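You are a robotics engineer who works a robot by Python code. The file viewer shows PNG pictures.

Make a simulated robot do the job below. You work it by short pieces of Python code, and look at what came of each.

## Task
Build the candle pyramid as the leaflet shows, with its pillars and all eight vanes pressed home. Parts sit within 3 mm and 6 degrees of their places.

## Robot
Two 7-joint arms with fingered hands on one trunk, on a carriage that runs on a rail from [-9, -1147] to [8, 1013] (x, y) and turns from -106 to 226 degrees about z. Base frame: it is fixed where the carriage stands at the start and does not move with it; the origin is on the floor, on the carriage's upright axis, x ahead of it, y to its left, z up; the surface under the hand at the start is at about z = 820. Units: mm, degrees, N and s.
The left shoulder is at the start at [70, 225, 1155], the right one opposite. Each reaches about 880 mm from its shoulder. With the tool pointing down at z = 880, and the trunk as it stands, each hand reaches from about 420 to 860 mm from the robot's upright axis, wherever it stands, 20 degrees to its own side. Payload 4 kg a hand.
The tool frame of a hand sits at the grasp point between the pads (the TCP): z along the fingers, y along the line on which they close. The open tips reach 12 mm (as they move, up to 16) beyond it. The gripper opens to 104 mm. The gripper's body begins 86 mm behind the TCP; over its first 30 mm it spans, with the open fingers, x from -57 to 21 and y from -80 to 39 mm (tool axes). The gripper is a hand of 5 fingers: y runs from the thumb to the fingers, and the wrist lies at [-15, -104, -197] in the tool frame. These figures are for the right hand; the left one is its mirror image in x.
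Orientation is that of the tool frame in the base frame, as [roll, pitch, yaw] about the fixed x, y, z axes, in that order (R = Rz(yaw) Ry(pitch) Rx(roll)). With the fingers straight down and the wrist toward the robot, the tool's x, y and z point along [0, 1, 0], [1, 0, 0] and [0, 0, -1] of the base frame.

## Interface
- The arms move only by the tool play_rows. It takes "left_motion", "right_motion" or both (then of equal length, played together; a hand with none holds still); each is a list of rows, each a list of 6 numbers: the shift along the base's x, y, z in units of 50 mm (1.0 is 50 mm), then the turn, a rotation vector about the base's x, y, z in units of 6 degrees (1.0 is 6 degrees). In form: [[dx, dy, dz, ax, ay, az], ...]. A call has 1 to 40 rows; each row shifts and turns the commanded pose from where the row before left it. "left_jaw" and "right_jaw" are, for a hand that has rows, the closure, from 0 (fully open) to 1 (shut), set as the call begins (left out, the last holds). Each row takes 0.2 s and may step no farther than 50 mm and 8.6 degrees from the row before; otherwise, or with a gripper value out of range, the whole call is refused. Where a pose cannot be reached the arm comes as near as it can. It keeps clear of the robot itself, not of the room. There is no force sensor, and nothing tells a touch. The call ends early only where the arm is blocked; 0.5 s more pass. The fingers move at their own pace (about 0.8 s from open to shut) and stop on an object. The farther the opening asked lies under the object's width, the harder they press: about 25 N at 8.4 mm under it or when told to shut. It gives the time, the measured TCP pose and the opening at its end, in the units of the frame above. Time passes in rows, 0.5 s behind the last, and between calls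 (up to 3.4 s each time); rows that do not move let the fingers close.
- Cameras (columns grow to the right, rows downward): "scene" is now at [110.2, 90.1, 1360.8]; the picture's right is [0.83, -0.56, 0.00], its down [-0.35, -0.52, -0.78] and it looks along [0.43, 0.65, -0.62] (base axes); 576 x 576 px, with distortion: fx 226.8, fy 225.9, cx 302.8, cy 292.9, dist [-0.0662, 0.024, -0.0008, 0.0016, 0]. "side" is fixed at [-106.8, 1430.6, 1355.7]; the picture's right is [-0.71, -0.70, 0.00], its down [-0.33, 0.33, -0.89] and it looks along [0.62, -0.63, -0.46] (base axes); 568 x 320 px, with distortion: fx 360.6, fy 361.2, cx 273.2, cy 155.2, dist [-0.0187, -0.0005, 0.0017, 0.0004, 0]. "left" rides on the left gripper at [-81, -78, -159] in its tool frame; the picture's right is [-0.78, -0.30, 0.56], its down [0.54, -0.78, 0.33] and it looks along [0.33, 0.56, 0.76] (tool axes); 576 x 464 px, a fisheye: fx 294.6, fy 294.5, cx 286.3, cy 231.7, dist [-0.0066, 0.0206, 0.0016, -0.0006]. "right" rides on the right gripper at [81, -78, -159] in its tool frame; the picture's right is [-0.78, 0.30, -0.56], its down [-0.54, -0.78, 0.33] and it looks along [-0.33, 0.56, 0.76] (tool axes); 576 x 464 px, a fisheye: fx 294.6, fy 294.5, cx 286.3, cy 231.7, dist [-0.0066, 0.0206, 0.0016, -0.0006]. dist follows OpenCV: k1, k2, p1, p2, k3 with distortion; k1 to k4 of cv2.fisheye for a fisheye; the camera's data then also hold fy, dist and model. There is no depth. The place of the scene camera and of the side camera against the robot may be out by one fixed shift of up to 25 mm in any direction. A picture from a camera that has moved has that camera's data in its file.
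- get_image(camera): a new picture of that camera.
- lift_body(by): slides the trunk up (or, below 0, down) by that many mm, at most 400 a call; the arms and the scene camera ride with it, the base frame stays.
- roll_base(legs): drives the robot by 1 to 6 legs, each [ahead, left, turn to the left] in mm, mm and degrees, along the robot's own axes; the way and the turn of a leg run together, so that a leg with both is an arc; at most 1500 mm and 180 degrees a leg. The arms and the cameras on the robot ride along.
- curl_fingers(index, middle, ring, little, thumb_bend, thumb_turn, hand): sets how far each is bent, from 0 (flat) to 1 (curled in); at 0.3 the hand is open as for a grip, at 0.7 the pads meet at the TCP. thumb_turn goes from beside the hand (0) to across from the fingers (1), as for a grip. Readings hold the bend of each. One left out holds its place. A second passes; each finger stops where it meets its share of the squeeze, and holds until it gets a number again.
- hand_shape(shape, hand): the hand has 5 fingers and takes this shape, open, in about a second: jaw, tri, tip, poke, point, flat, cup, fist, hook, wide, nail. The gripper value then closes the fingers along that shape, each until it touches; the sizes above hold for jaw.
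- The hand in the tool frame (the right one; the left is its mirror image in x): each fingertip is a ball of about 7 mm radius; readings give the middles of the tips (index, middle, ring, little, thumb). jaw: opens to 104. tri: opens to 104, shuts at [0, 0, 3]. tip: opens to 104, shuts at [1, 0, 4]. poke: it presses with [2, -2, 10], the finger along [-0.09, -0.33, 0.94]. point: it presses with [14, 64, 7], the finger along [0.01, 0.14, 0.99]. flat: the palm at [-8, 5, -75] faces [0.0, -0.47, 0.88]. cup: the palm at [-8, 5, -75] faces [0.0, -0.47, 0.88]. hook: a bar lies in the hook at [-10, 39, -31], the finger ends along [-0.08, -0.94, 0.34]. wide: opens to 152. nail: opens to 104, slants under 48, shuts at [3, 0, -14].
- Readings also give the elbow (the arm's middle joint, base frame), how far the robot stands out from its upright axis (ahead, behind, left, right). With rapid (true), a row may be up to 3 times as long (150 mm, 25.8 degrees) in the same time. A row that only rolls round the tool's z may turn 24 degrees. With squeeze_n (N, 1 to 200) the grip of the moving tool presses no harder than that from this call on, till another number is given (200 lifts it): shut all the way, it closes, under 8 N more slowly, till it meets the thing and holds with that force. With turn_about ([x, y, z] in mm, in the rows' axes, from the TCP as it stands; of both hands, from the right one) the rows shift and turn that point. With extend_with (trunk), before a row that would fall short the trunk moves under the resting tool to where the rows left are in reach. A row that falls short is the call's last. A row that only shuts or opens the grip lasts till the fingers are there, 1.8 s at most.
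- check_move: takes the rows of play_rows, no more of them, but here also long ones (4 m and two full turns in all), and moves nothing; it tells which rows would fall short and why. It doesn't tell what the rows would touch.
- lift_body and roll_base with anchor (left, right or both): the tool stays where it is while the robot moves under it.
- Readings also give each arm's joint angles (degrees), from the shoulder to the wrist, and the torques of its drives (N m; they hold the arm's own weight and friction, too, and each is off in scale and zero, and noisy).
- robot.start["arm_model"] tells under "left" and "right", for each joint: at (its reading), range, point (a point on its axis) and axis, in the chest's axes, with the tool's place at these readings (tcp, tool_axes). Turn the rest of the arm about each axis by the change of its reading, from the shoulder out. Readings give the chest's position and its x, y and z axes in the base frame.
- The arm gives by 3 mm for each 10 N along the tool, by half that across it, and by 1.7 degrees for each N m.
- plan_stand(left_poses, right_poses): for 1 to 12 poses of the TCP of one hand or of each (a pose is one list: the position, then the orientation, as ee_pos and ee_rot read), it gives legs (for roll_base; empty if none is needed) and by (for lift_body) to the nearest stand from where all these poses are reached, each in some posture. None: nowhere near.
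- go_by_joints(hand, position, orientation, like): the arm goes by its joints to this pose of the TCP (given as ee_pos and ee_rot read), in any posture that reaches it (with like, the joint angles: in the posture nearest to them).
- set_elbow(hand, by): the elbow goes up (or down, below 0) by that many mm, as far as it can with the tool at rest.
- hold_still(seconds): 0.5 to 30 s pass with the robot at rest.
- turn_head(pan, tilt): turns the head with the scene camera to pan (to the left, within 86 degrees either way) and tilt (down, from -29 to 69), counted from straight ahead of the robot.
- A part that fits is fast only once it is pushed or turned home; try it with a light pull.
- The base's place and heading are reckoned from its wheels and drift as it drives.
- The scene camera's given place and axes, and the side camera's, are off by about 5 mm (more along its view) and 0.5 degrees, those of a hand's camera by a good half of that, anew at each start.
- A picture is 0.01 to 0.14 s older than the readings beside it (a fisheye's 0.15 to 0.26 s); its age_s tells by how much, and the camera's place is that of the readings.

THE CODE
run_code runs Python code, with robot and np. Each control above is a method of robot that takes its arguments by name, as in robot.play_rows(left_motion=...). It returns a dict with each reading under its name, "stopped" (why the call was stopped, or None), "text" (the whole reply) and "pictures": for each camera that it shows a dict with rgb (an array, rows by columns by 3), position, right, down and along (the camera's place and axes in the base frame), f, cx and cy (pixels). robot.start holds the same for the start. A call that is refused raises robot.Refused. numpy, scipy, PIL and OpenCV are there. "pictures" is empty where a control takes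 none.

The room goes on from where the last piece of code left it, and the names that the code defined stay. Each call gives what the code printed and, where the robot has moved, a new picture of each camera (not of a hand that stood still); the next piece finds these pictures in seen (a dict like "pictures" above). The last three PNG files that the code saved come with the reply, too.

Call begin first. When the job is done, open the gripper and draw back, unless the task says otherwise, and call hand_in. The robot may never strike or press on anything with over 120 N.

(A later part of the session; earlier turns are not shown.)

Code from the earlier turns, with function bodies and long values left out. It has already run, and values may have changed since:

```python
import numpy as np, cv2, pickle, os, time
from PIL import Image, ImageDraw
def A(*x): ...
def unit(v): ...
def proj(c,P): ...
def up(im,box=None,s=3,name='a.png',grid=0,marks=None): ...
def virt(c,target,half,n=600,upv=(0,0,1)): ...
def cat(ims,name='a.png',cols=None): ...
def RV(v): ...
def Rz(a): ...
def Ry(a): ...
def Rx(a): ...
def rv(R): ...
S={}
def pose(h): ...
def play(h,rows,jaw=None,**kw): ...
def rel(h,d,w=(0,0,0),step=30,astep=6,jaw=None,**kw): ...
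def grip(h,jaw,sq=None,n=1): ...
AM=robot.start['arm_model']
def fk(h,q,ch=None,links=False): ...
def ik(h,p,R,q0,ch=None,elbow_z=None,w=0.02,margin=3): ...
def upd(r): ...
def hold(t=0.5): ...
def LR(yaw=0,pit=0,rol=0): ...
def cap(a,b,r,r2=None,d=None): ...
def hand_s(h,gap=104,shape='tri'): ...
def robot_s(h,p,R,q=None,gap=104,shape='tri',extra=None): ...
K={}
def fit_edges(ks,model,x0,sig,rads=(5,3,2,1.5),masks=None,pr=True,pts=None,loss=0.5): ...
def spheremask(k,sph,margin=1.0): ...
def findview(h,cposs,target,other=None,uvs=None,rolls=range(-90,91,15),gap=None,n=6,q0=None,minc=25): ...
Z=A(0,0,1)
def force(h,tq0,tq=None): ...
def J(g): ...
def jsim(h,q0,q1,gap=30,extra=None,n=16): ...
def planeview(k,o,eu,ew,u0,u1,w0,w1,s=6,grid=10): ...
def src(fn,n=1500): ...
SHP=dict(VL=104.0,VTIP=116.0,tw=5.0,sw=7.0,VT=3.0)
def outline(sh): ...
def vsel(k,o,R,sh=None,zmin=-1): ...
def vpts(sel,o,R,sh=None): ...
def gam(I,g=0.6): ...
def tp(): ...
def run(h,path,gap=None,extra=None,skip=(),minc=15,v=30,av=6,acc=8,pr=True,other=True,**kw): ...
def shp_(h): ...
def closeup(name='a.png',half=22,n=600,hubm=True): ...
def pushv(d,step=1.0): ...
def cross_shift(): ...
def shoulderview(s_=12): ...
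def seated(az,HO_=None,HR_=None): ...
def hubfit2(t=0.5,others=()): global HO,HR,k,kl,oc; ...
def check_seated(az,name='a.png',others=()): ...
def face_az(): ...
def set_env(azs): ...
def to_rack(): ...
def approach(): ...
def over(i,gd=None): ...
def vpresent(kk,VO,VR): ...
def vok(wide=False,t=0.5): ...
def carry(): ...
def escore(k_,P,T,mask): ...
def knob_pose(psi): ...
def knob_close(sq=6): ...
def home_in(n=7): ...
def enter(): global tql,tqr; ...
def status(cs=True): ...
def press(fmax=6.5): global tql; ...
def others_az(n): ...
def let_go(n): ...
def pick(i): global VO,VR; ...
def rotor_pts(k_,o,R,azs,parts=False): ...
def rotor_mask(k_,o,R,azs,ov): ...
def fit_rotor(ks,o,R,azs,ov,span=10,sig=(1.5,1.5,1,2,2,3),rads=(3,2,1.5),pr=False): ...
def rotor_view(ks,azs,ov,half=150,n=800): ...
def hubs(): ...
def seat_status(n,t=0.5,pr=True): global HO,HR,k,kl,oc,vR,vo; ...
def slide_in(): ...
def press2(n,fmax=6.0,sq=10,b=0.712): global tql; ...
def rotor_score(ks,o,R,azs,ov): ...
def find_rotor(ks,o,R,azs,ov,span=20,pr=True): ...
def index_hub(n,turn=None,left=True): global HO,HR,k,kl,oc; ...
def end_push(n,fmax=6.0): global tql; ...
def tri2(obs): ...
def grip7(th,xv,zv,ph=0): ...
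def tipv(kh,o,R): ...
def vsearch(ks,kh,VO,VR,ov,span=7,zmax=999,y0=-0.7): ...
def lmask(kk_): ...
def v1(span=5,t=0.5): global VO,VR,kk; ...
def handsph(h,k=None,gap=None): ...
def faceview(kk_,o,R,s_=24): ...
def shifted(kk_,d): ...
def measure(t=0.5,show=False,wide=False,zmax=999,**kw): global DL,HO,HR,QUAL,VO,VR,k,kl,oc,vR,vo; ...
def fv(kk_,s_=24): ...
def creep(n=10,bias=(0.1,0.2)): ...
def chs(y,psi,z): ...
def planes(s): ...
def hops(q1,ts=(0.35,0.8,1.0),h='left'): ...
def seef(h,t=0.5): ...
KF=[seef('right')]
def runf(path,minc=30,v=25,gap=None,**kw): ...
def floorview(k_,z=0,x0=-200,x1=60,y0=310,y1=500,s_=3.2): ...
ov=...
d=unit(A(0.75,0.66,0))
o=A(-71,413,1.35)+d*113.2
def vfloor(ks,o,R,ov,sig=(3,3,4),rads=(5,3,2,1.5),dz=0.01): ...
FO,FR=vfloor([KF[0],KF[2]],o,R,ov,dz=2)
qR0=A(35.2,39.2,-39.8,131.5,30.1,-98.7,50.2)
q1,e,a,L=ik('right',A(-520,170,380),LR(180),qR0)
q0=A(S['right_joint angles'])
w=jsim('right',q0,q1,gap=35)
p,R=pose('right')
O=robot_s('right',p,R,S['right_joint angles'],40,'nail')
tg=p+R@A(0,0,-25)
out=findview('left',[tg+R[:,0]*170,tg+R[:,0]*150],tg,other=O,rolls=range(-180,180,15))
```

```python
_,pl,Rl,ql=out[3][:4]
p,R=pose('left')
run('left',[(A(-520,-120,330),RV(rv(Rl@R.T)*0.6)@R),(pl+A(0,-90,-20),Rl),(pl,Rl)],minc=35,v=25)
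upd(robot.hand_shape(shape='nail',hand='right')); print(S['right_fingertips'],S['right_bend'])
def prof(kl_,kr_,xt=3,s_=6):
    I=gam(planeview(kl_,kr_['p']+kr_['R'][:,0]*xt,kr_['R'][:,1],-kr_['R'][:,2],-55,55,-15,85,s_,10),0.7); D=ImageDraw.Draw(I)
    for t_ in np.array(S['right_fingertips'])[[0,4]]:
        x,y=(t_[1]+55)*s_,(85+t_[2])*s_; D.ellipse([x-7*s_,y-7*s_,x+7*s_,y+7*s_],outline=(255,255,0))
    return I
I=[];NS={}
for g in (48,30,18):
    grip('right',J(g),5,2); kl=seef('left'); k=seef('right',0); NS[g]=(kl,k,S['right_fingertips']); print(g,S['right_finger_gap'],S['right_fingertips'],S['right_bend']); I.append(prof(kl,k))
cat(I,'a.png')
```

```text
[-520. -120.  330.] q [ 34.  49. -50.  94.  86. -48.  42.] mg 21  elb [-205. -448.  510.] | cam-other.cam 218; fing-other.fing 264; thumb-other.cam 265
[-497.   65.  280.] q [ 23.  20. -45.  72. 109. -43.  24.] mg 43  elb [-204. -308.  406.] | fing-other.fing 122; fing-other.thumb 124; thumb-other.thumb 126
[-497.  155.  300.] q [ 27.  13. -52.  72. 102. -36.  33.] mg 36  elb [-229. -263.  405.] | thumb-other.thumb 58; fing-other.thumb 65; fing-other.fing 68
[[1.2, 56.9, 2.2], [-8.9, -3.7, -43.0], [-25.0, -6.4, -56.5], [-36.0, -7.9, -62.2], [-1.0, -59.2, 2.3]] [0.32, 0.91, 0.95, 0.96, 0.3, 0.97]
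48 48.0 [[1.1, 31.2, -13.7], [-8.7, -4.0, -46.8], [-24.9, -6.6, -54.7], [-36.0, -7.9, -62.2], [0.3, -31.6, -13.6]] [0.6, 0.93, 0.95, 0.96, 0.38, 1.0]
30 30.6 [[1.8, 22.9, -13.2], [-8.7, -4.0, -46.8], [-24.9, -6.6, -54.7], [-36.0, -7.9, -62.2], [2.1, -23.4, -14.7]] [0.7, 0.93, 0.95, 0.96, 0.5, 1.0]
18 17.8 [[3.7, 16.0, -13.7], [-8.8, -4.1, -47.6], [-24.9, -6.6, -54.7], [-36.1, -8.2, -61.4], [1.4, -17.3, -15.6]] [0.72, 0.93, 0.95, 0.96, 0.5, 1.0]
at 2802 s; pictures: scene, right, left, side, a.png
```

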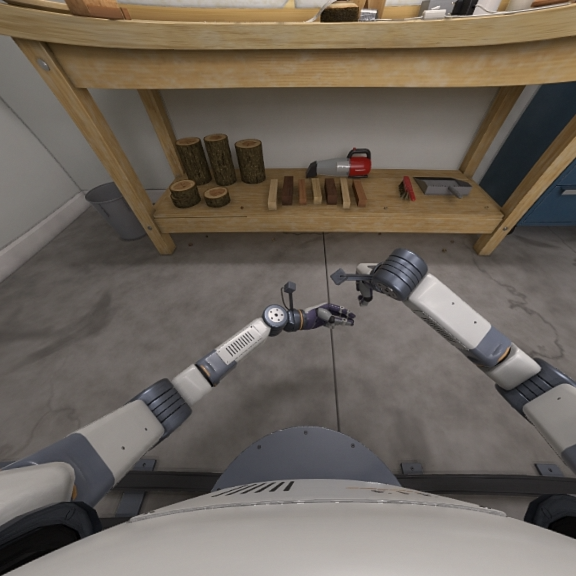

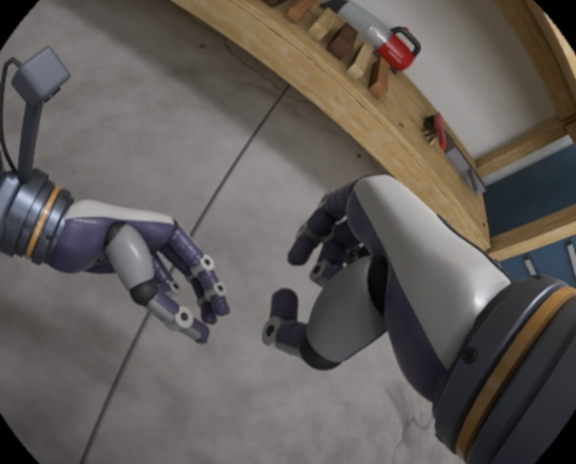

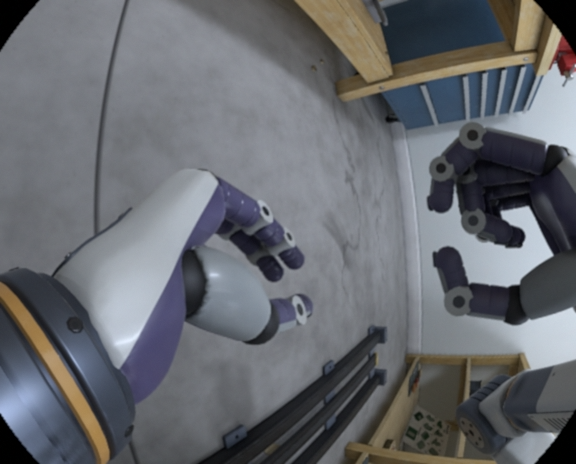

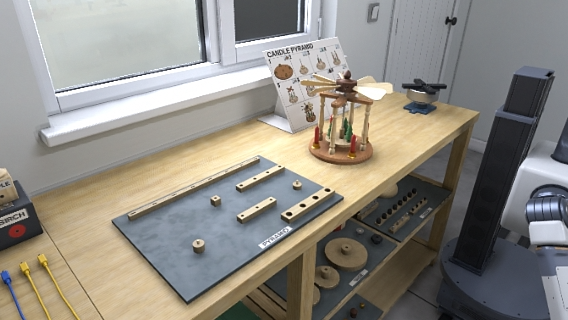

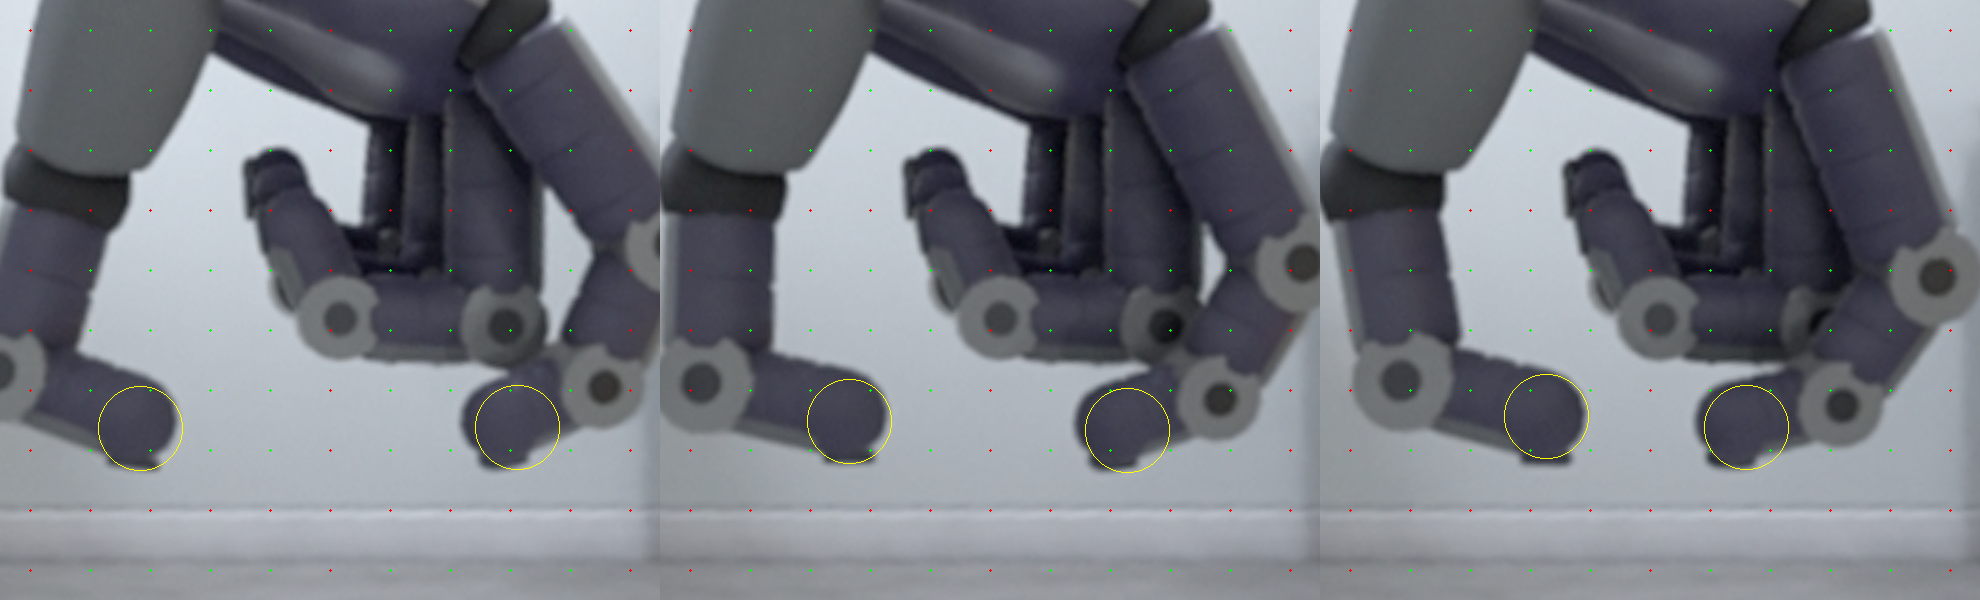

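```python
def prof(kl_,kr_,xt=3,s_=4.5,y0=-60,y1=80):
    I=gam(planeview(kl_,kr_['p']+kr_['R'][:,0]*xt,kr_['R'][:,1],-kr_['R'][:,2],y0,y1,-20,100,s_,10),0.7); D=ImageDraw.Draw(I)
    for t_ in np.array(S['right_fingertips'])[[0,4]]:
        x,y=(t_[1]-y0)*s_,(100+t_[2])*s_; D.ellipse([x-7*s_,y-7*s_,x+7*s_,y+7*s_],outline=(255,255,0))
    return I
I=[]
for shp in ('poke','point'):
    upd(robot.hand_shape(shape=shp,hand='right')); kl=seef('left'); k=seef('right',0); NS[shp]=(kl,k,S['right_fingertips']); print(shp,S['right_fingertips'],S['right_bend']); I.append(prof(kl,k,6))
upd(robot.curl_fingers(hand='right',index=0.35,middle=1,ring=1,little=1)); kl=seef('left'); k=seef('right',0); print(S['right_fingertips'],S['right_bend']); I.append(prof(kl,k,6)); NS['c35']=(kl,k,S['right_fingertips'])
cat(I,'a.png')
```

```text
poke [[1.5, -0.4, 2.9], [-9.0, -4.4, -46.9], [-24.8, -6.5, -55.2], [-37.2, -8.6, -61.1], [5.5, -3.3, -41.5]] [0.71, 0.93, 0.95, 0.96, 1.0, 1.0]
point [[13.5, 63.2, -1.1], [-9.6, -6.8, -57.4], [-24.8, -9.5, -62.8], [-36.6, -9.5, -66.1], [17.6, 30.3, -27.2]] [0.29, 1.0, 1.0, 1.0, 0.98, 0.86]
[[6.8, 53.0, 3.3], [-9.6, -6.8, -57.4], [-24.8, -9.5, -62.8], [-36.9, -9.5, -67.3], [17.6, 30.3, -27.2]] [0.35, 1.0, 1.0, 1.0, 0.98, 0.87]
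at 2808 s; pictures: scene, right, side, a.png
```

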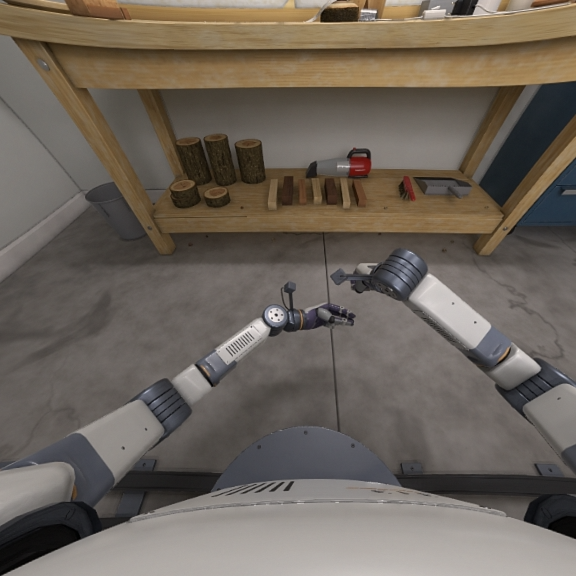

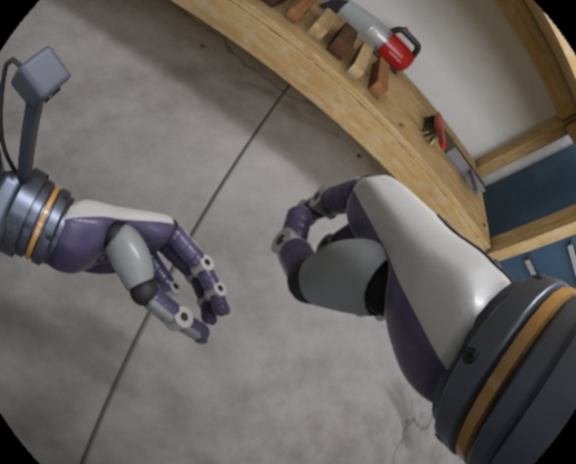

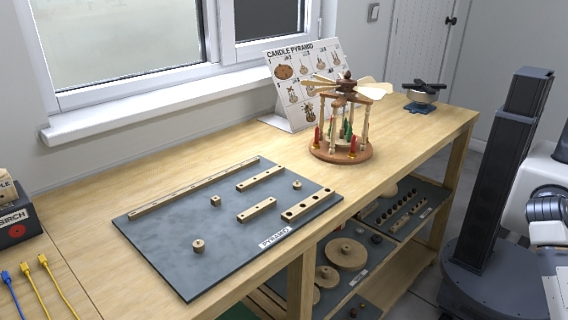

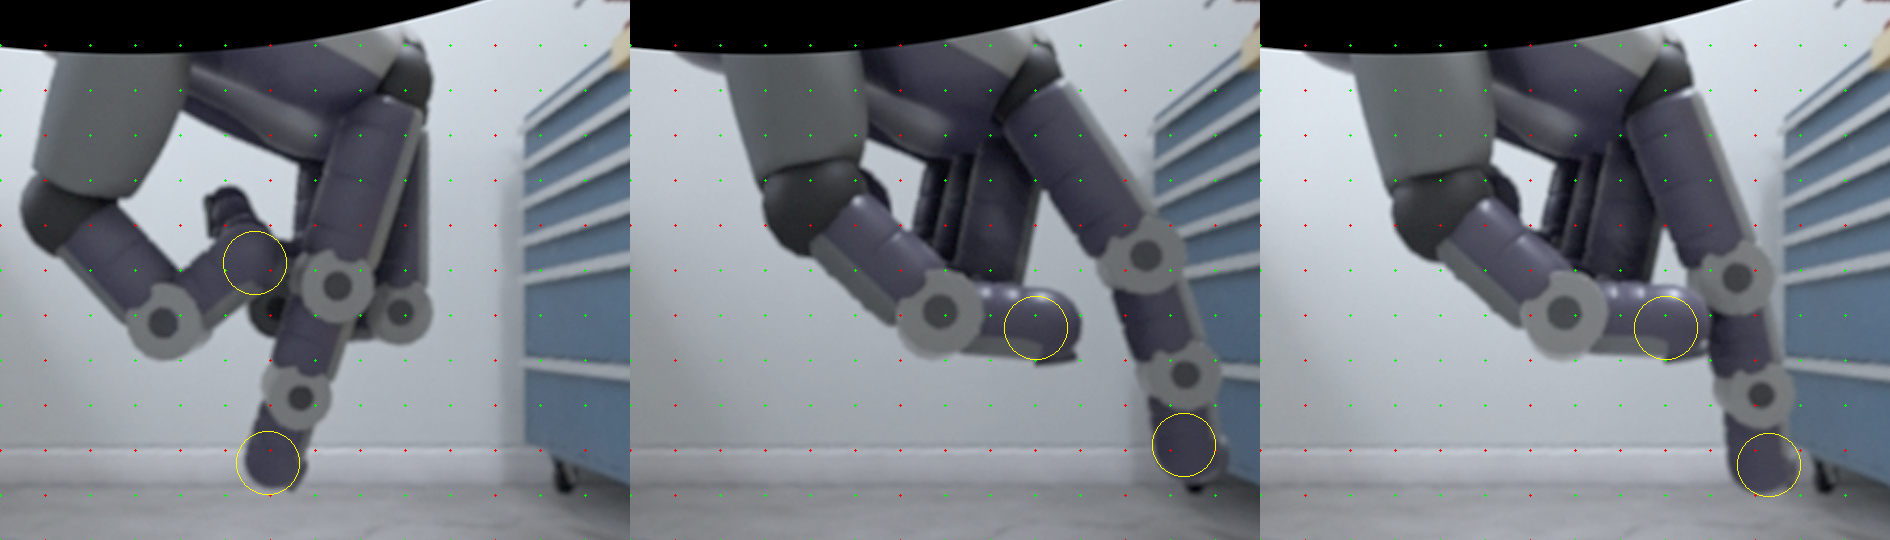

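```python
p,R=pose('left')
run('left',[(p+A(0,-100,-20),R),(A(-520,-150,340),RV(rv(LR(180)@R.T)*0.4)@R),(A(-500,-270,440),LR(180))],minc=35,v=30,pr=False)
upd(robot.hand_shape(shape='poke',hand='right')); upd(robot.curl_fingers(hand='right',index=0.29)); print(S['right_fingertips'],S['right_bend'],S['right_shape'])
FT=A(S['right_fingertips'][0])
def fpose(P,psi,tilt=28,lean=0):
    R=Ry(lean)@LR(psi)@Rx(tilt); return A(P)-R@FT,R
for psi in (250,270,290,310):
    p,R=fpose((-45,445,9),psi); q,e,a,L=ik('right',p,R,A(17,83,-84,105,-73,44,48)); rg=np.array(AM['right']['range'])
    print(psi,np.round(p),np.round(q),'err %.1f'%(e+a),'mg %.0f'%np.minimum(q-rg[:,0],rg[:,1]-q).min(),'elb',np.round(L[3]),'wrist',np.round(L[5]))
```

```text
[[3.0, 13.8, 5.6], [-9.4, -3.6, -47.7], [-24.9, -6.5, -55.3], [-36.6, -7.8, -62.5], [7.9, -2.5, -40.4]] [0.61, 0.93, 0.95, 0.96, 1.0, 0.98] fingers
250 [-45. 455.  20.] [  33.   60. -140.   88.  -49.  -25.   89.] err 0.0 mg 7 elb [-162.  534.  538.] wrist [-59. 460. 244.]
270 [-48. 455.  20.] [ -38.   58.  -37.   89. -138.   20.  117.] err 0.0 mg 26 elb [ 28. 532. 541.] wrist [-63. 454. 244.]
290 [-51. 453.  20.] [ -44.   51.  -23.   89. -134.   29.   84.] err 0.0 mg 22 elb [ 64. 510. 530.] wrist [-65. 448. 244.]
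310 [-53. 450.  20.] [ -39.   56.  -35.   90. -139.   28.   77.] err 0.0 mg 25 elb [ 36. 526. 536.] wrist [-65. 441. 244.]
at 2816 s; pictures: scene, right, left, side
```

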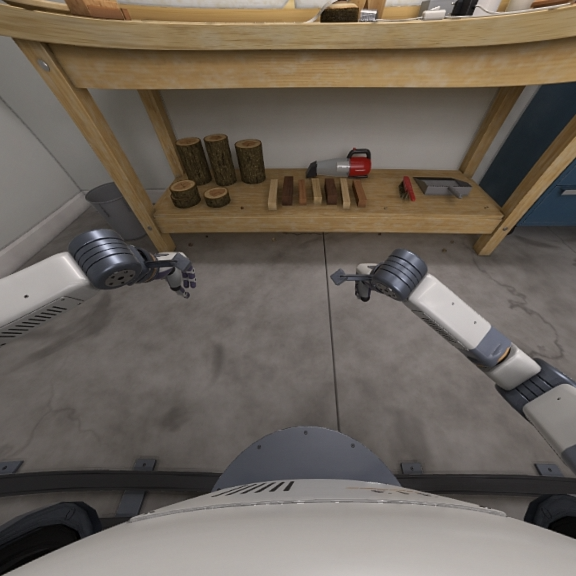

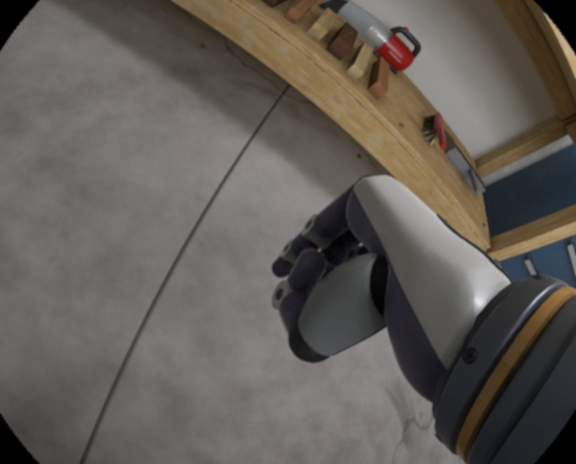

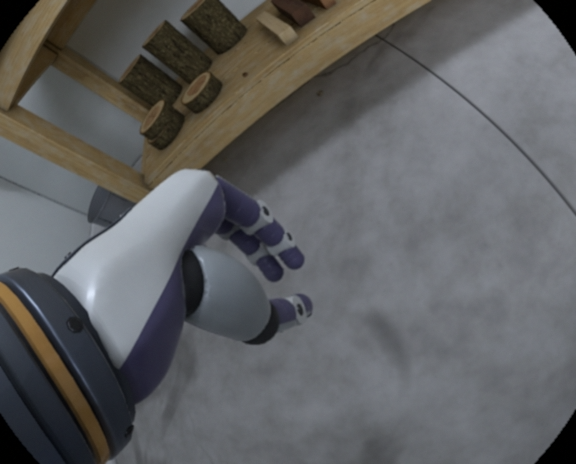

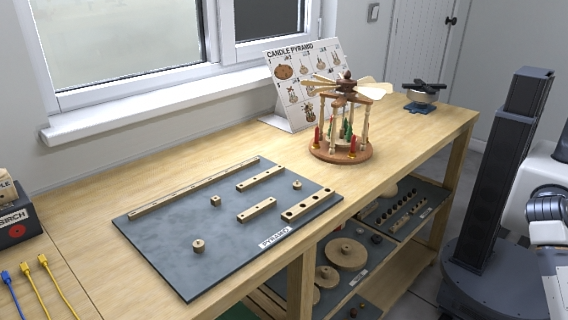

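```python
hold(1.5); print(S['right_fingertips'],S['right_bend']); FT=A(S['right_fingertips'][0]); rg=np.array(AM['right']['range'])
for y,z,hd in ((25,703,180),(25,600,180),(-60,640,180),(-60,560,180),(-60,600,195)):
    ch=chs(y,hd,z)
    for psi,tilt in ((270,28),(295,28),(270,0)):
        p,R=fpose((-45,445,9),psi,tilt)
        if tilt==0: p=A(-50,445,-5)
        q,e,a,L=ik('right',p,R,A(17,73,-84,95,-90,44,70),ch)
        print(y,z,hd,psi,tilt,np.round(q),'err %.1f'%(e+a),'mg %.0f'%np.minimum(q-rg[:,0],rg[:,1]-q).min(),'elb',np.round(L[3]))
```

```text
[[5.7, 15.3, 6.7], [-9.4, -3.6, -47.7], [-24.9, -6.5, -55.3], [-36.6, -7.8, -62.5], [7.9, -2.5, -40.4]] [0.58, 0.93, 0.95, 0.96, 1.0, 0.98]
25 703 180 270 28 [ -23.   64.  -60.   88. -155.   14.  144.] err 0.0 mg 9 elb [-22. 549. 549.]
25 703 180 295 28 [ -46.   48.  -19.   89. -134.   33.   75.] err 0.0 mg 20 elb [ 76. 498. 527.]
25 703 180 270 0 [-16.  57. -62.  60. -24.  38.  12.] err 0.0 mg 50 elb [-29. 527. 510.]
25 600 180 270 28 [   6.   85.  -96.  104. -116.    2.  110.] err 23.6 mg 40 elb [-79. 587. 551.]
25 600 180 295 28 [   3.   83.  -91.  109. -139.   17.  117.] err 14.5 mg 25 elb [-80. 585. 540.]
25 600 180 270 0 [-18.  78. -70.  87.  -8.  28.   4.] err 0.0 mg 48 elb [-55. 578. 511.]
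-60 640 180 270 28 [ -32.   79.  -55.   91. -117.    5.  111.] err 0.0 mg 34 elb [-43. 495. 563.]
-60 640 180 295 28 [ -16.   80.  -72.   93. -133.    7.  106.] err 0.0 mg 31 elb [-61. 496. 562.]
-60 640 180 270 0 [-15.  69. -69.  61. -11.  47.   5.] err 0.0 mg 51 elb [-49. 476. 504.]
-60 560 180 270 28 [  54.   96. -142.  106. -140.    5.  135.] err 0.0 mg 5 elb [-48. 504. 562.]
-60 560 180 295 28 [  20.   94. -110.  108. -152.    7.  126.] err 0.0 mg 12 elb [-70. 506. 560.]
-60 560 180 270 0 [-11.  85. -80.  80.   0.  42.  -2.] err 0.0 mg 55 elb [-71. 502. 509.]
-60 600 195 270 28 [-21.  82. -92.  94. -85. -25.  96.] err 0.0 mg 45 elb [-196.  467.  538.]
-60 600 195 295 28 [-58.  80. -48.  96. -81. -14.  62.] err 0.0 mg 8 elb [-165.  474.  550.]
-60 600 195 270 0 [-40.  70. -64.  63.  21.  51. -18.] err 0.0 mg 26 elb [-138.  461.  492.]
at 2817 s; pictures: scene, side
```

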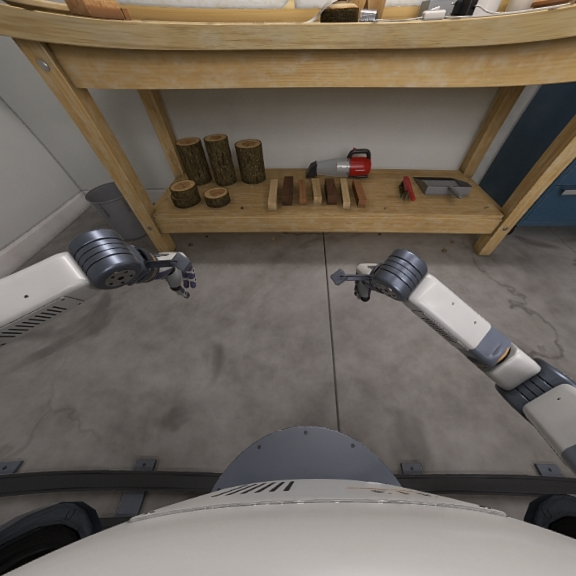

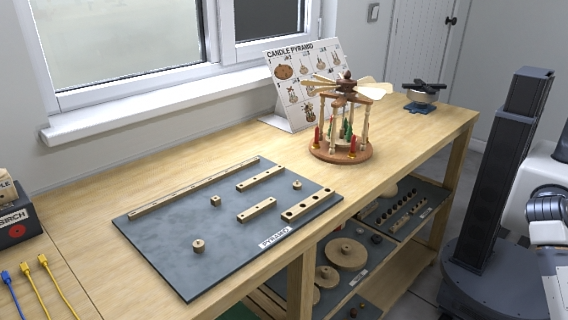

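```python
play('right',[[0]*6],None,squeeze_n=25); upd(robot.curl_fingers(hand='right',index=0.29)); hold(0.5); print(S['right_fingertips'],S['right_bend']); FT=A(S['right_fingertips'][0])
for y,z,hd in ((25,703,180),(-60,680,180),(-130,640,180),(-130,560,180)):
    ch=chs(y,hd,z)
    for psi,tilt in ((270,20),(290,20),(310,20),(290,28)):
        p,R=fpose((-45,445,9),psi,tilt)
        q,e,a,L=ik('right',p,R,A(17,63,-84,75,-60,44,50),ch)
        print(y,z,hd,psi,tilt,np.round(q),'err %.1f'%(e+a),'mg %.0f'%np.minimum(q-rg[:,0],rg[:,1]-q).min(),'elb',np.round(L[3]))
```

```text
[[6.1, 59.1, 3.1], [-9.4, -3.6, -47.7], [-24.9, -6.5, -55.3], [-36.6, -7.8, -62.5], [7.4, -2.0, -41.4]] [0.3, 0.93, 0.95, 0.96, 1.0, 0.98]
25 703 180 270 20 [-18.  70. -67.  80. -39.   9.  33.] err 0.0 mg 48 elb [-41. 562. 571.]
25 703 180 290 20 [ -0.  70. -87.  82. -64.  10.  45.] err 0.0 mg 60 elb [-78. 564. 570.]
25 703 180 310 20 [ 10.  69. -97.  85. -95.  14.  60.] err 0.0 mg 50 elb [-98. 561. 567.]
25 703 180 290 28 [ -36.   64.  -40.   89. -127.   21.   90.] err 0.0 mg 30 elb [  4. 550. 564.]
-60 680 180 270 20 [-20.  74. -65.  71. -17.  22.  11.] err 0.0 mg 46 elb [-47. 486. 570.]
-60 680 180 290 20 [-10.  74. -74.  73. -36.  21.  13.] err 0.0 mg 56 elb [-64. 487. 571.]
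-60 680 180 310 20 [  0.  75. -83.  77. -59.  21.  18.] err 0.0 mg 64 elb [-80. 488. 572.]
-60 680 180 290 28 [ -6.  77. -81.  82. -57.   7.  35.] err 0.0 mg 60 elb [-70. 491. 583.]
-130 640 180 270 20 [-18.  78. -69.  63.  -7.  33.   3.] err 0.0 mg 48 elb [-58. 424. 556.]
-130 640 180 290 20 [-10.  79. -74.  67. -23.  31.  -0.] err 0.0 mg 56 elb [-69. 426. 559.]
-130 640 180 310 20 [ -3.  80. -80.  72. -41.  28.  -1.] err 0.0 mg 63 elb [-78. 427. 564.]
-130 640 180 290 28 [-12.  83. -75.  77. -22.  16.   0.] err 0.0 mg 54 elb [-70. 430. 578.]
-130 560 180 270 20 [ -7.  93. -86.  80.   5.  31.  -5.] err 0.0 mg 54 elb [-79. 436. 559.]
-130 560 180 290 20 [  0.  94. -88.  83. -18.  29.  -3.] err 0.0 mg 53 elb [-79. 436. 563.]
-130 560 180 310 20 [  6.  94. -89.  87. -41.  27.   1.] err 0.0 mg 53 elb [-78. 436. 566.]
-130 560 180 290 28 [ 11.  97. -99.  91. -21.  15.   0.] err 0.0 mg 48 elb [-71. 435. 579.]
at 2820 s; pictures: scene, right, side
```

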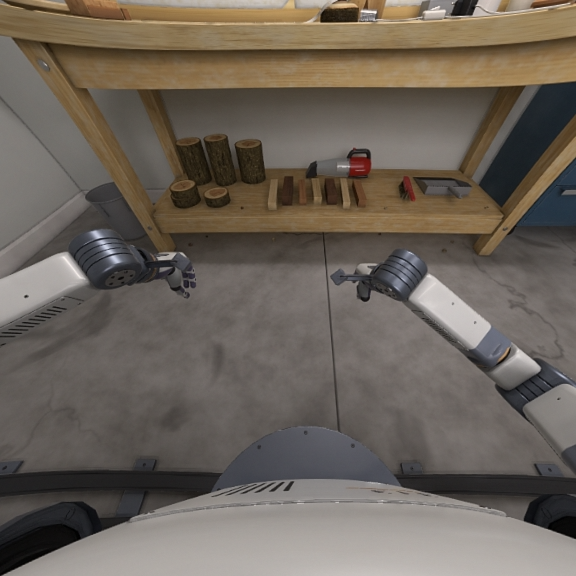

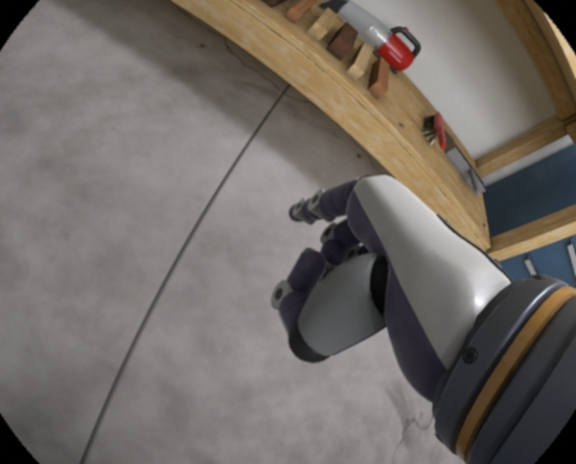

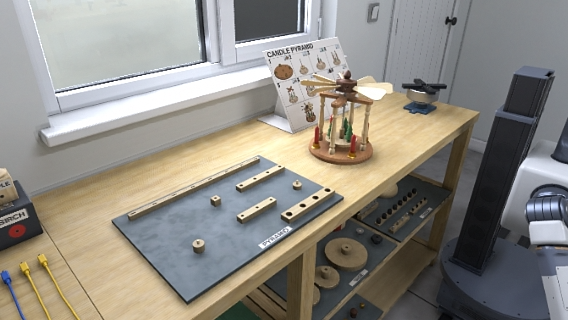

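```python
upd(robot.curl_fingers(hand='right',middle=1.0,ring=1.0,little=1.0)); hold(0.5); print(S['right_fingertips'],S['right_bend']); FT=A(S['right_fingertips'][0])
DX=0.; SLY=372.
def boxd(P,r,x0,x1,z1,y0=-2000,y1=2000):
    return np.sqrt(np.maximum(np.maximum(x0+DX-P[:,0],P[:,0]-x1-DX),0)**2+np.maximum(P[:,2]-z1,0)**2+np.maximum(np.maximum(y0-P[:,1],P[:,1]-y1),0)**2)-r
def planes(s):
    P=s[:,:3]; r=s[:,3]; out={}
    out['floor']=P[:,2]-r
    out['bench']=P[:,0]+1050-r
    out['table']=np.where(P[:,2]<820,np.hypot(np.maximum(270-P[:,0],0),np.maximum(-200-P[:,1],0)),np.hypot(np.maximum(270-P[:,0],0),P[:,2]-820))-r
    b=A(S['robot x, y, heading'][:2]); out['base']=np.hypot(np.maximum(np.linalg.norm(P[:,:2]-b,axis=1)-235,0),np.maximum(P[:,2]-190,0))-r
    out['rail']=boxd(P,r,-122,-79,42); out['strip']=boxd(P,r,-24,29,26); out['rail2']=boxd(P,r,84,127,42); out['sleeper']=boxd(P,r,-150,155,12,SLY-60,SLY)
    return out
hand_s0=hand_s; RSH='point'
def hand_s(h,gap=104,shape='tri'):
    o=hand_s0(h,gap,shape)
    if h=='right' and RSH:
        cur=[np.vstack([cap((x,25,-80),(x,py,pz),10,8),cap((x,py,pz),(x,py-26,pz-2),8),cap((x,py-26,pz-2),(x,-6,-55),7.5)]) for x,py,pz in ((-10,CUR,-32),(-26,CUR-2,-36),(-40,CUR-4,-44))]
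        if RSH=='point':
            o['fing']=np.vstack([cap(FT,(6,58,-13),7,7.8),cap((6,58,-13),(6,50,-40),7.8,8.5),cap((6,50,-40),(6,31,-85),8.5,11)]+cur)
            o['thumb']=np.vstack([cap((7,-2,-41),(4,-24,-28),7,9),cap((4,-24,-28),(0,-46,-54),9,11),cap((0,-42,-62),(0,-32,-95),14,20)])
        if RSH=='nail':
            g=gap/2+7
            o['fing']=np.vstack([cap((3,g,-14),(3,g+16,-18),7,7.5),cap((3,g+16,-18),(4,g*0.6+40,-40),7.5,8),cap((4,g*0.6+40,-40),(6,31,-85),8,11)]+cur)
            o['thumb']=np.vstack([cap((1,-g,-15),(1,-g-25,-22),7,8.5),cap((1,-g-25,-22),(0,-46,-54),8.5,11),cap((0,-42,-62),(0,-32,-95),14,20)])
    return o
CUR=20
r=upd(robot.roll_base(legs=[[0,155,0]])); print(r['stopped'],S['robot x, y, heading'])
r=upd(robot.lift_body(by=-80)); print(S['chest position'])
p,R=fpose((-45,430,130),270,20,8); q1,e,a,L=ik('right',p,R,A(-15,80,-72,66,-7,33,3)); print(np.round(q1),e,a)
q0=A(S['right_joint angles']); w=jsim('right',q0,q1,gap=35,n=30); print(w[:2]); print([np.round(fk('right',q0+t*(q1-q0))[0]) for t in np.linspace(0,1,6)])
```

```text
[[6.1, 59.1, 3.1], [-9.6, -6.6, -58.3], [-25.6, -9.2, -61.3], [-38.0, -9.9, -66.6], [7.4, -2.0, -41.4]] [0.29, 1.0, 1.0, 1.0, 1.0, 0.98]
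None [-0.3, -132.2, -179.3]
[-1.2, -131.2, 620.6]
[-27. 104. -78.  91.  42.  37. -39.] 0.0061852270611533755 0.0018336240709108157
[(np.float64(-2.151243568340874), 'fing', 'rail'), (np.float64(0.2660295692596826), 'fing', 'floor')]
[array([-522.,   16.,  301.]), array([-461.,   78.,  166.]), array([-355.,  165.,   67.]), array([-229.,  269.,   28.]), array([-115.,  381.,   60.]), array([-48., 484., 154.])]
at 2824 s; pictures: scene, right, left, side
```

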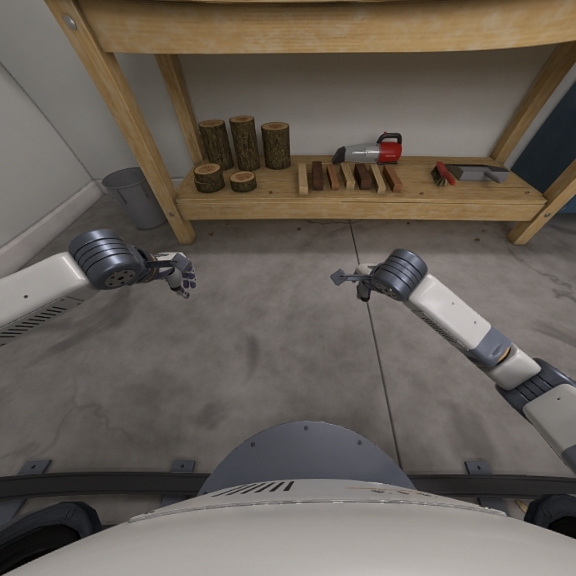

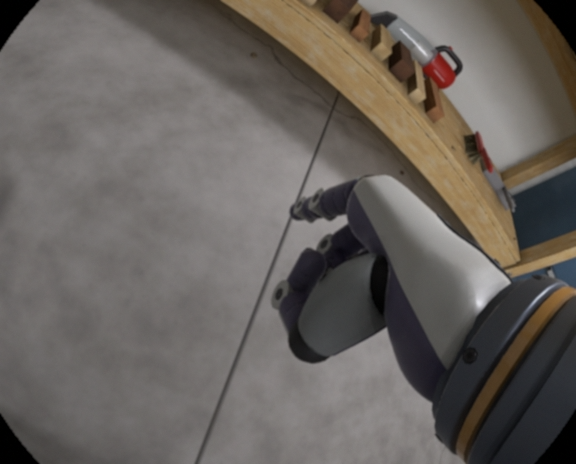

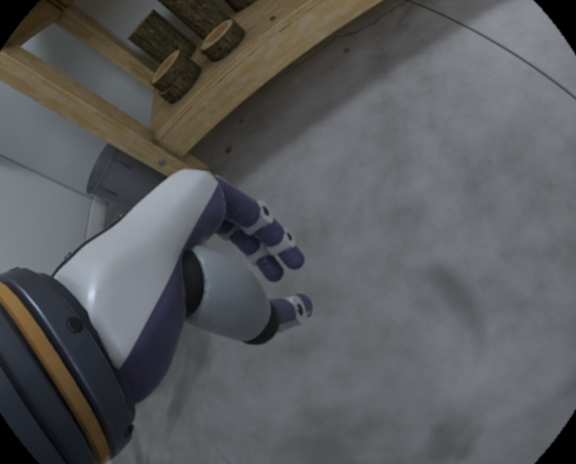

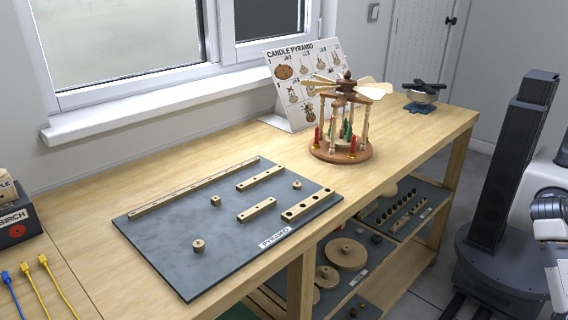

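```python
upd(robot.lift_body(by=140)); q0=A(S['right_joint angles']); w=jsim('right',q0,q1,gap=35,n=30); print(w[0]); assert w[0][0]>80
hops(q1,(0.3,0.55,0.8,1.0),'right')
upd(robot.lift_body(by=-140)); print(pose('right')[0],S['chest position'],S['right_joint angles'])
k=seef('right'); KF2=[k]
def tipw(k_): return k_['p']+k_['R']@A(k_['S']['right_fingertips'][0]) if 'S' in k_ else k_['p']+k_['R']@A(S['right_fingertips'][0])
print(tipw(k),k['position'])
cat([floorview(k,y0=340,y1=600)],'a.png',1)
```

```text
(np.float64(116.23741979218552), 'fing', 'rail')
0.3 [13.4, 54.6, -52.4, 110.5, 26.2, -52.9, 23.4] 60.1
0.55 [0.6, 72.7, -63.6, 103.7, 31.1, -20.2, 2.7] 59.8
0.8 [-20.7, 89.7, -65.7, 96.6, 37.3, 11.6, -21.0] 59.8
1.0 [-26.0, 103.6, -78.8, 91.3, 40.9, 36.8, -38.4] 60.1
[-46.2 482.9 153.2] [-0.0, -131.8, 620.5] [-26.0, 103.6, -78.9, 91.4, 41.0, 36.7, -38.4]
[-42.97 427.44 130.95] [ 57.84 503.04 316.2 ]
at 2835 s; pictures: scene, right, side, a.png
```

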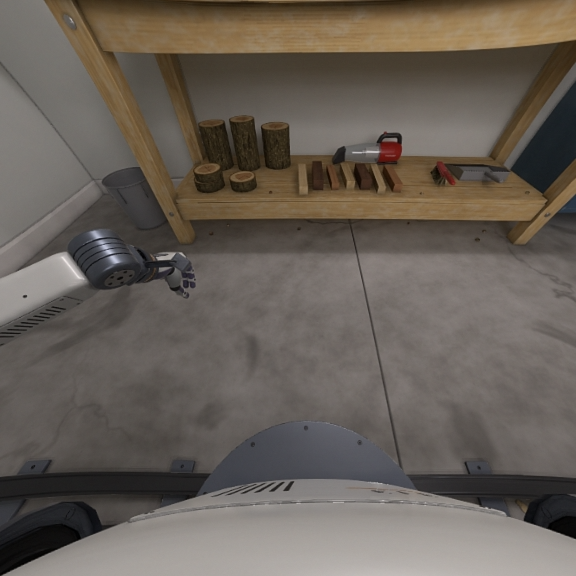

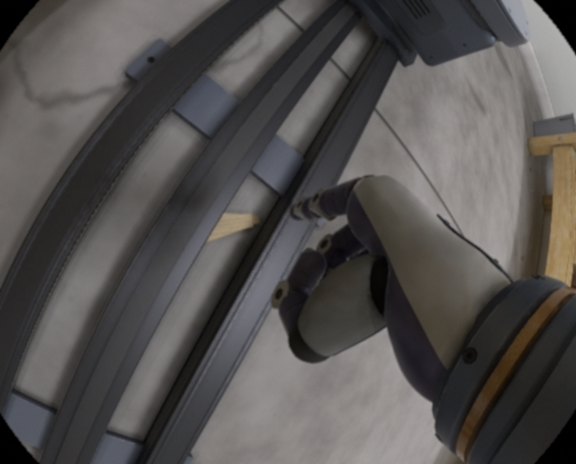

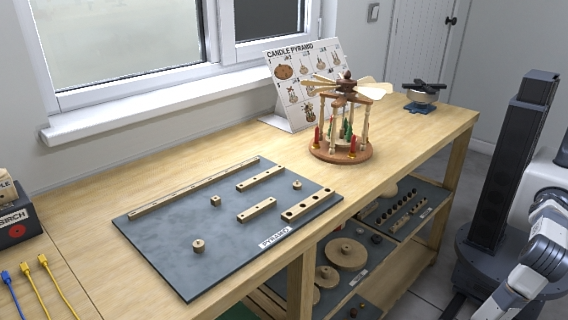

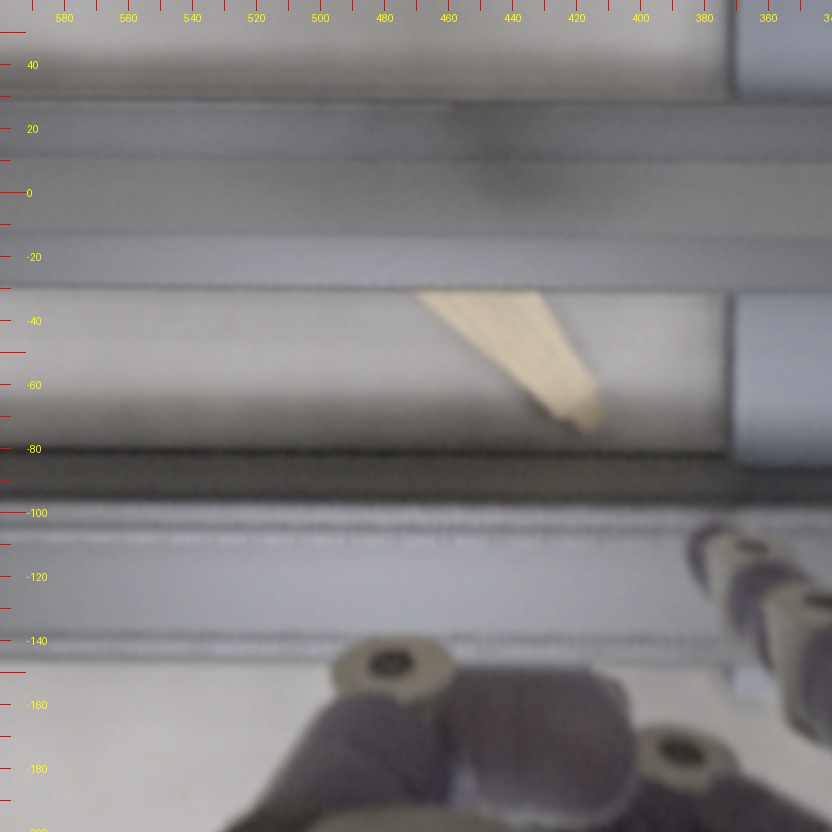

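```python
def railmask():
    ys=np.arange(380,760,7.)
    return np.array([[x+DX,y,18,8.5] for x in (-16.5,-5,8,21) for y in ys]+[[x+DX,y,33.5,9] for x in (-87.5,-100,-113) for y in ys],float)
def rmask(k_):
    o=robot_s('right',k_['p'],k_['R'],None,S['right_finger_gap'],'tri'); return np.vstack([o[n] for n in ('fing','thumb','palm','wrist')])
def fmeas(sig=(3,3,4),rads=(4,3,2,1.5),t=0.5):
    global k,FO,FR
    k=seef('right',t); ov=np.vstack([railmask(),rmask(k)])
    FO,FR=vfloor([k],FO,FR,ov,sig=sig,rads=rads)
    print('vane end',np.round(FO,1),'tip',np.round(FO+FR[:,2]*113.2,1),'dir %.1f'%np.degrees(np.arctan2(-FR[1,2],-FR[0,2])),'| finger',np.round(tipw(k),1))
    return fview()
def fview(y0=360,y1=560,x0=-130,x1=40,s_=4):
    I=floorview(k,2.8,x0,x1,y0,y1,s_); D=ImageDraw.Draw(I)
    for P in outline(SHP)[0]@FR.T+FO: X,Y=(y1-P[1])*s_,(x1-P[0])*s_; D.ellipse([X-1,Y-1,X+1,Y+1],fill=(0,255,0))
    return I
def ffine(P,R,tol=0.7,n=3,step=5):
    for i in range(n+1):
        k_=seef('right'); e=A(P)-tipw(k_); w=rv(R@k_['R'].T)
        if np.linalg.norm(e)<tol or i==n: break
        g=0.95 if np.linalg.norm(e)>3 else 0.6
        w=w*g if np.linalg.norm(w)>0.6 else A(0,0,0); lever=k_['R']@A(S['right_fingertips'][0])
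        rel('right',e*g-(RV(w)@lever-lever),w,step=step)
    print('ffine',i,np.round(tipw(k_),1),'err',np.round(e,1)); return k_
I=[fmeas(t=0)]
PP=FO+FR[:,2]*((-42-FO[0])/FR[0,2]); print(PP)
p,RP=fpose((PP[0],PP[1],60),270,20,8); runf([(p,RP)],minc=10,v=15); ffine((PP[0],PP[1],60),RP)
p,_=fpose((PP[0],PP[1],18),270,20,8); runf([(p,RP)],minc=4,v=6,acc=2); ffine((PP[0],PP[1],18),RP,step=2)
I.append(fmeas()); cat(I,'a.png')
```

```text
fit [-0.2   0.09 -0.49  0.  ] sd [0.43 0.4  0.59 0.01] n 26 med 0.15
vane end [ 14.4 488.5   1.7] tip [-71.  414.2   1.7] dir 41.0 | finger [-43.  427.4 131. ]
[-42.   439.37   1.66]
[-45. 494.  84.] q [-27.  91. -73.  78.  31.  34. -30.] mg 39  elb [-77. 433. 608.] | fing-strip 31; fing-rail 34; fing-floor 53
ffine 1 [-42.1 439.   60.5] err [ 0.1  0.4 -0.5]
[-45. 494.  42.] q [-24.  84. -71.  70.  23.  34. -24.] mg 41  elb [-60. 428. 567.] | fing-strip 9; fing-floor 11; fing-rail 25
ffine 1 [-42.3 439.3  18.5] err [ 0.3  0.1 -0.5]
fit [-0.39 -0.33 -3.02  0.  ] sd [1.44 1.23 0.84 0.01] n 11 med 0.27
vane end [ 16.7 484.9   1.7] tip [-72.5 415.2   1.7] dir 38.0 | finger [-42.3 439.3  18.5]
at 2843 s; pictures: scene, right, side, a.png
```

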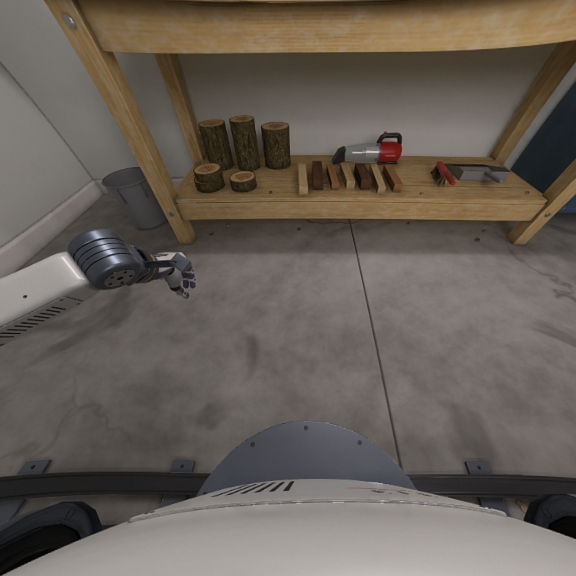

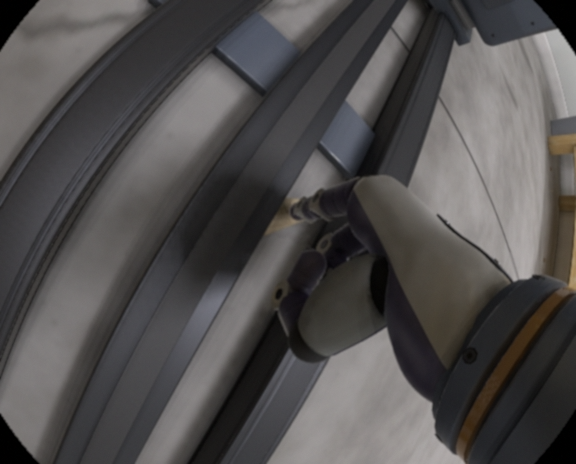

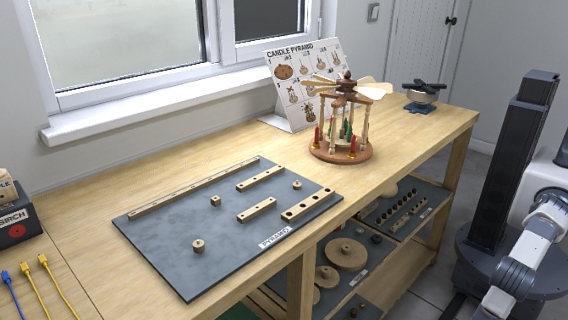

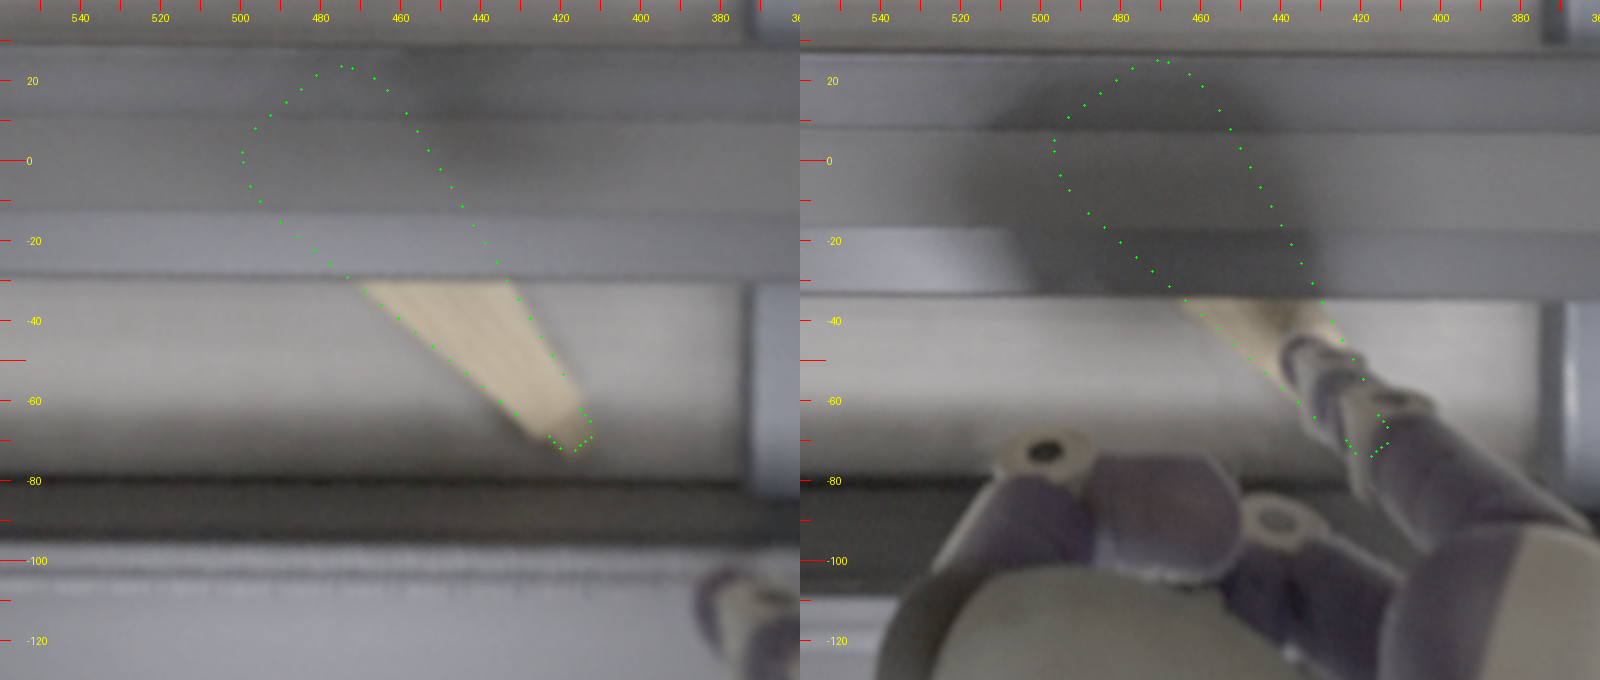

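```python
FO,FR=A(14.3,488.7,1.66),np.c_[np.cross(Z,-unit(A(.753,.658,0))),Z,-unit(A(.753,.658,0))]
rel('right',(0,0,-4),step=1.5); hold(0.5); tqr=A(S['right_joint torques'])
def fstat():
    k_=seef('right'); F=force('right',tqr); print('tip',np.round(tipw(k_),1),'F',np.round(F,1),S['right_fingertips'][0]); return tipw(k_),F
fstat()
for i in range(7):
    rel('right',(0,0,-1.2)); P,F=fstat()
    if F[2]<-3.5: break
k=K['right']; cat([fview()],'a.png',1)
```

```text
tip [-42.  439.2  13.4] F [-0.2  0.2  0.1] [6.5, 59.5, 1.6]
tip [-42.4 440.   12.5] F [-0.1  0.1 -0.4] [6.5, 59.5, 1.6]
tip [-42.4 440.   12.5] F [-0.5  0.1 -0.1] [6.5, 59.5, 1.6]
tip [-41.8 439.4  10. ] F [-0.1  0.1  0.9] [6.5, 59.5, 1.6]
tip [-41.1 436.2   9.5] F [ 0.1 -0.1 -0.4] [7.4, 62.5, 0.3]
tip [-41.2 434.4   9.1] F [-0.2  2.3 -5.5] [6.9, 62.8, 0.8]
at 2850 s; pictures: scene, right, side, a.png
```

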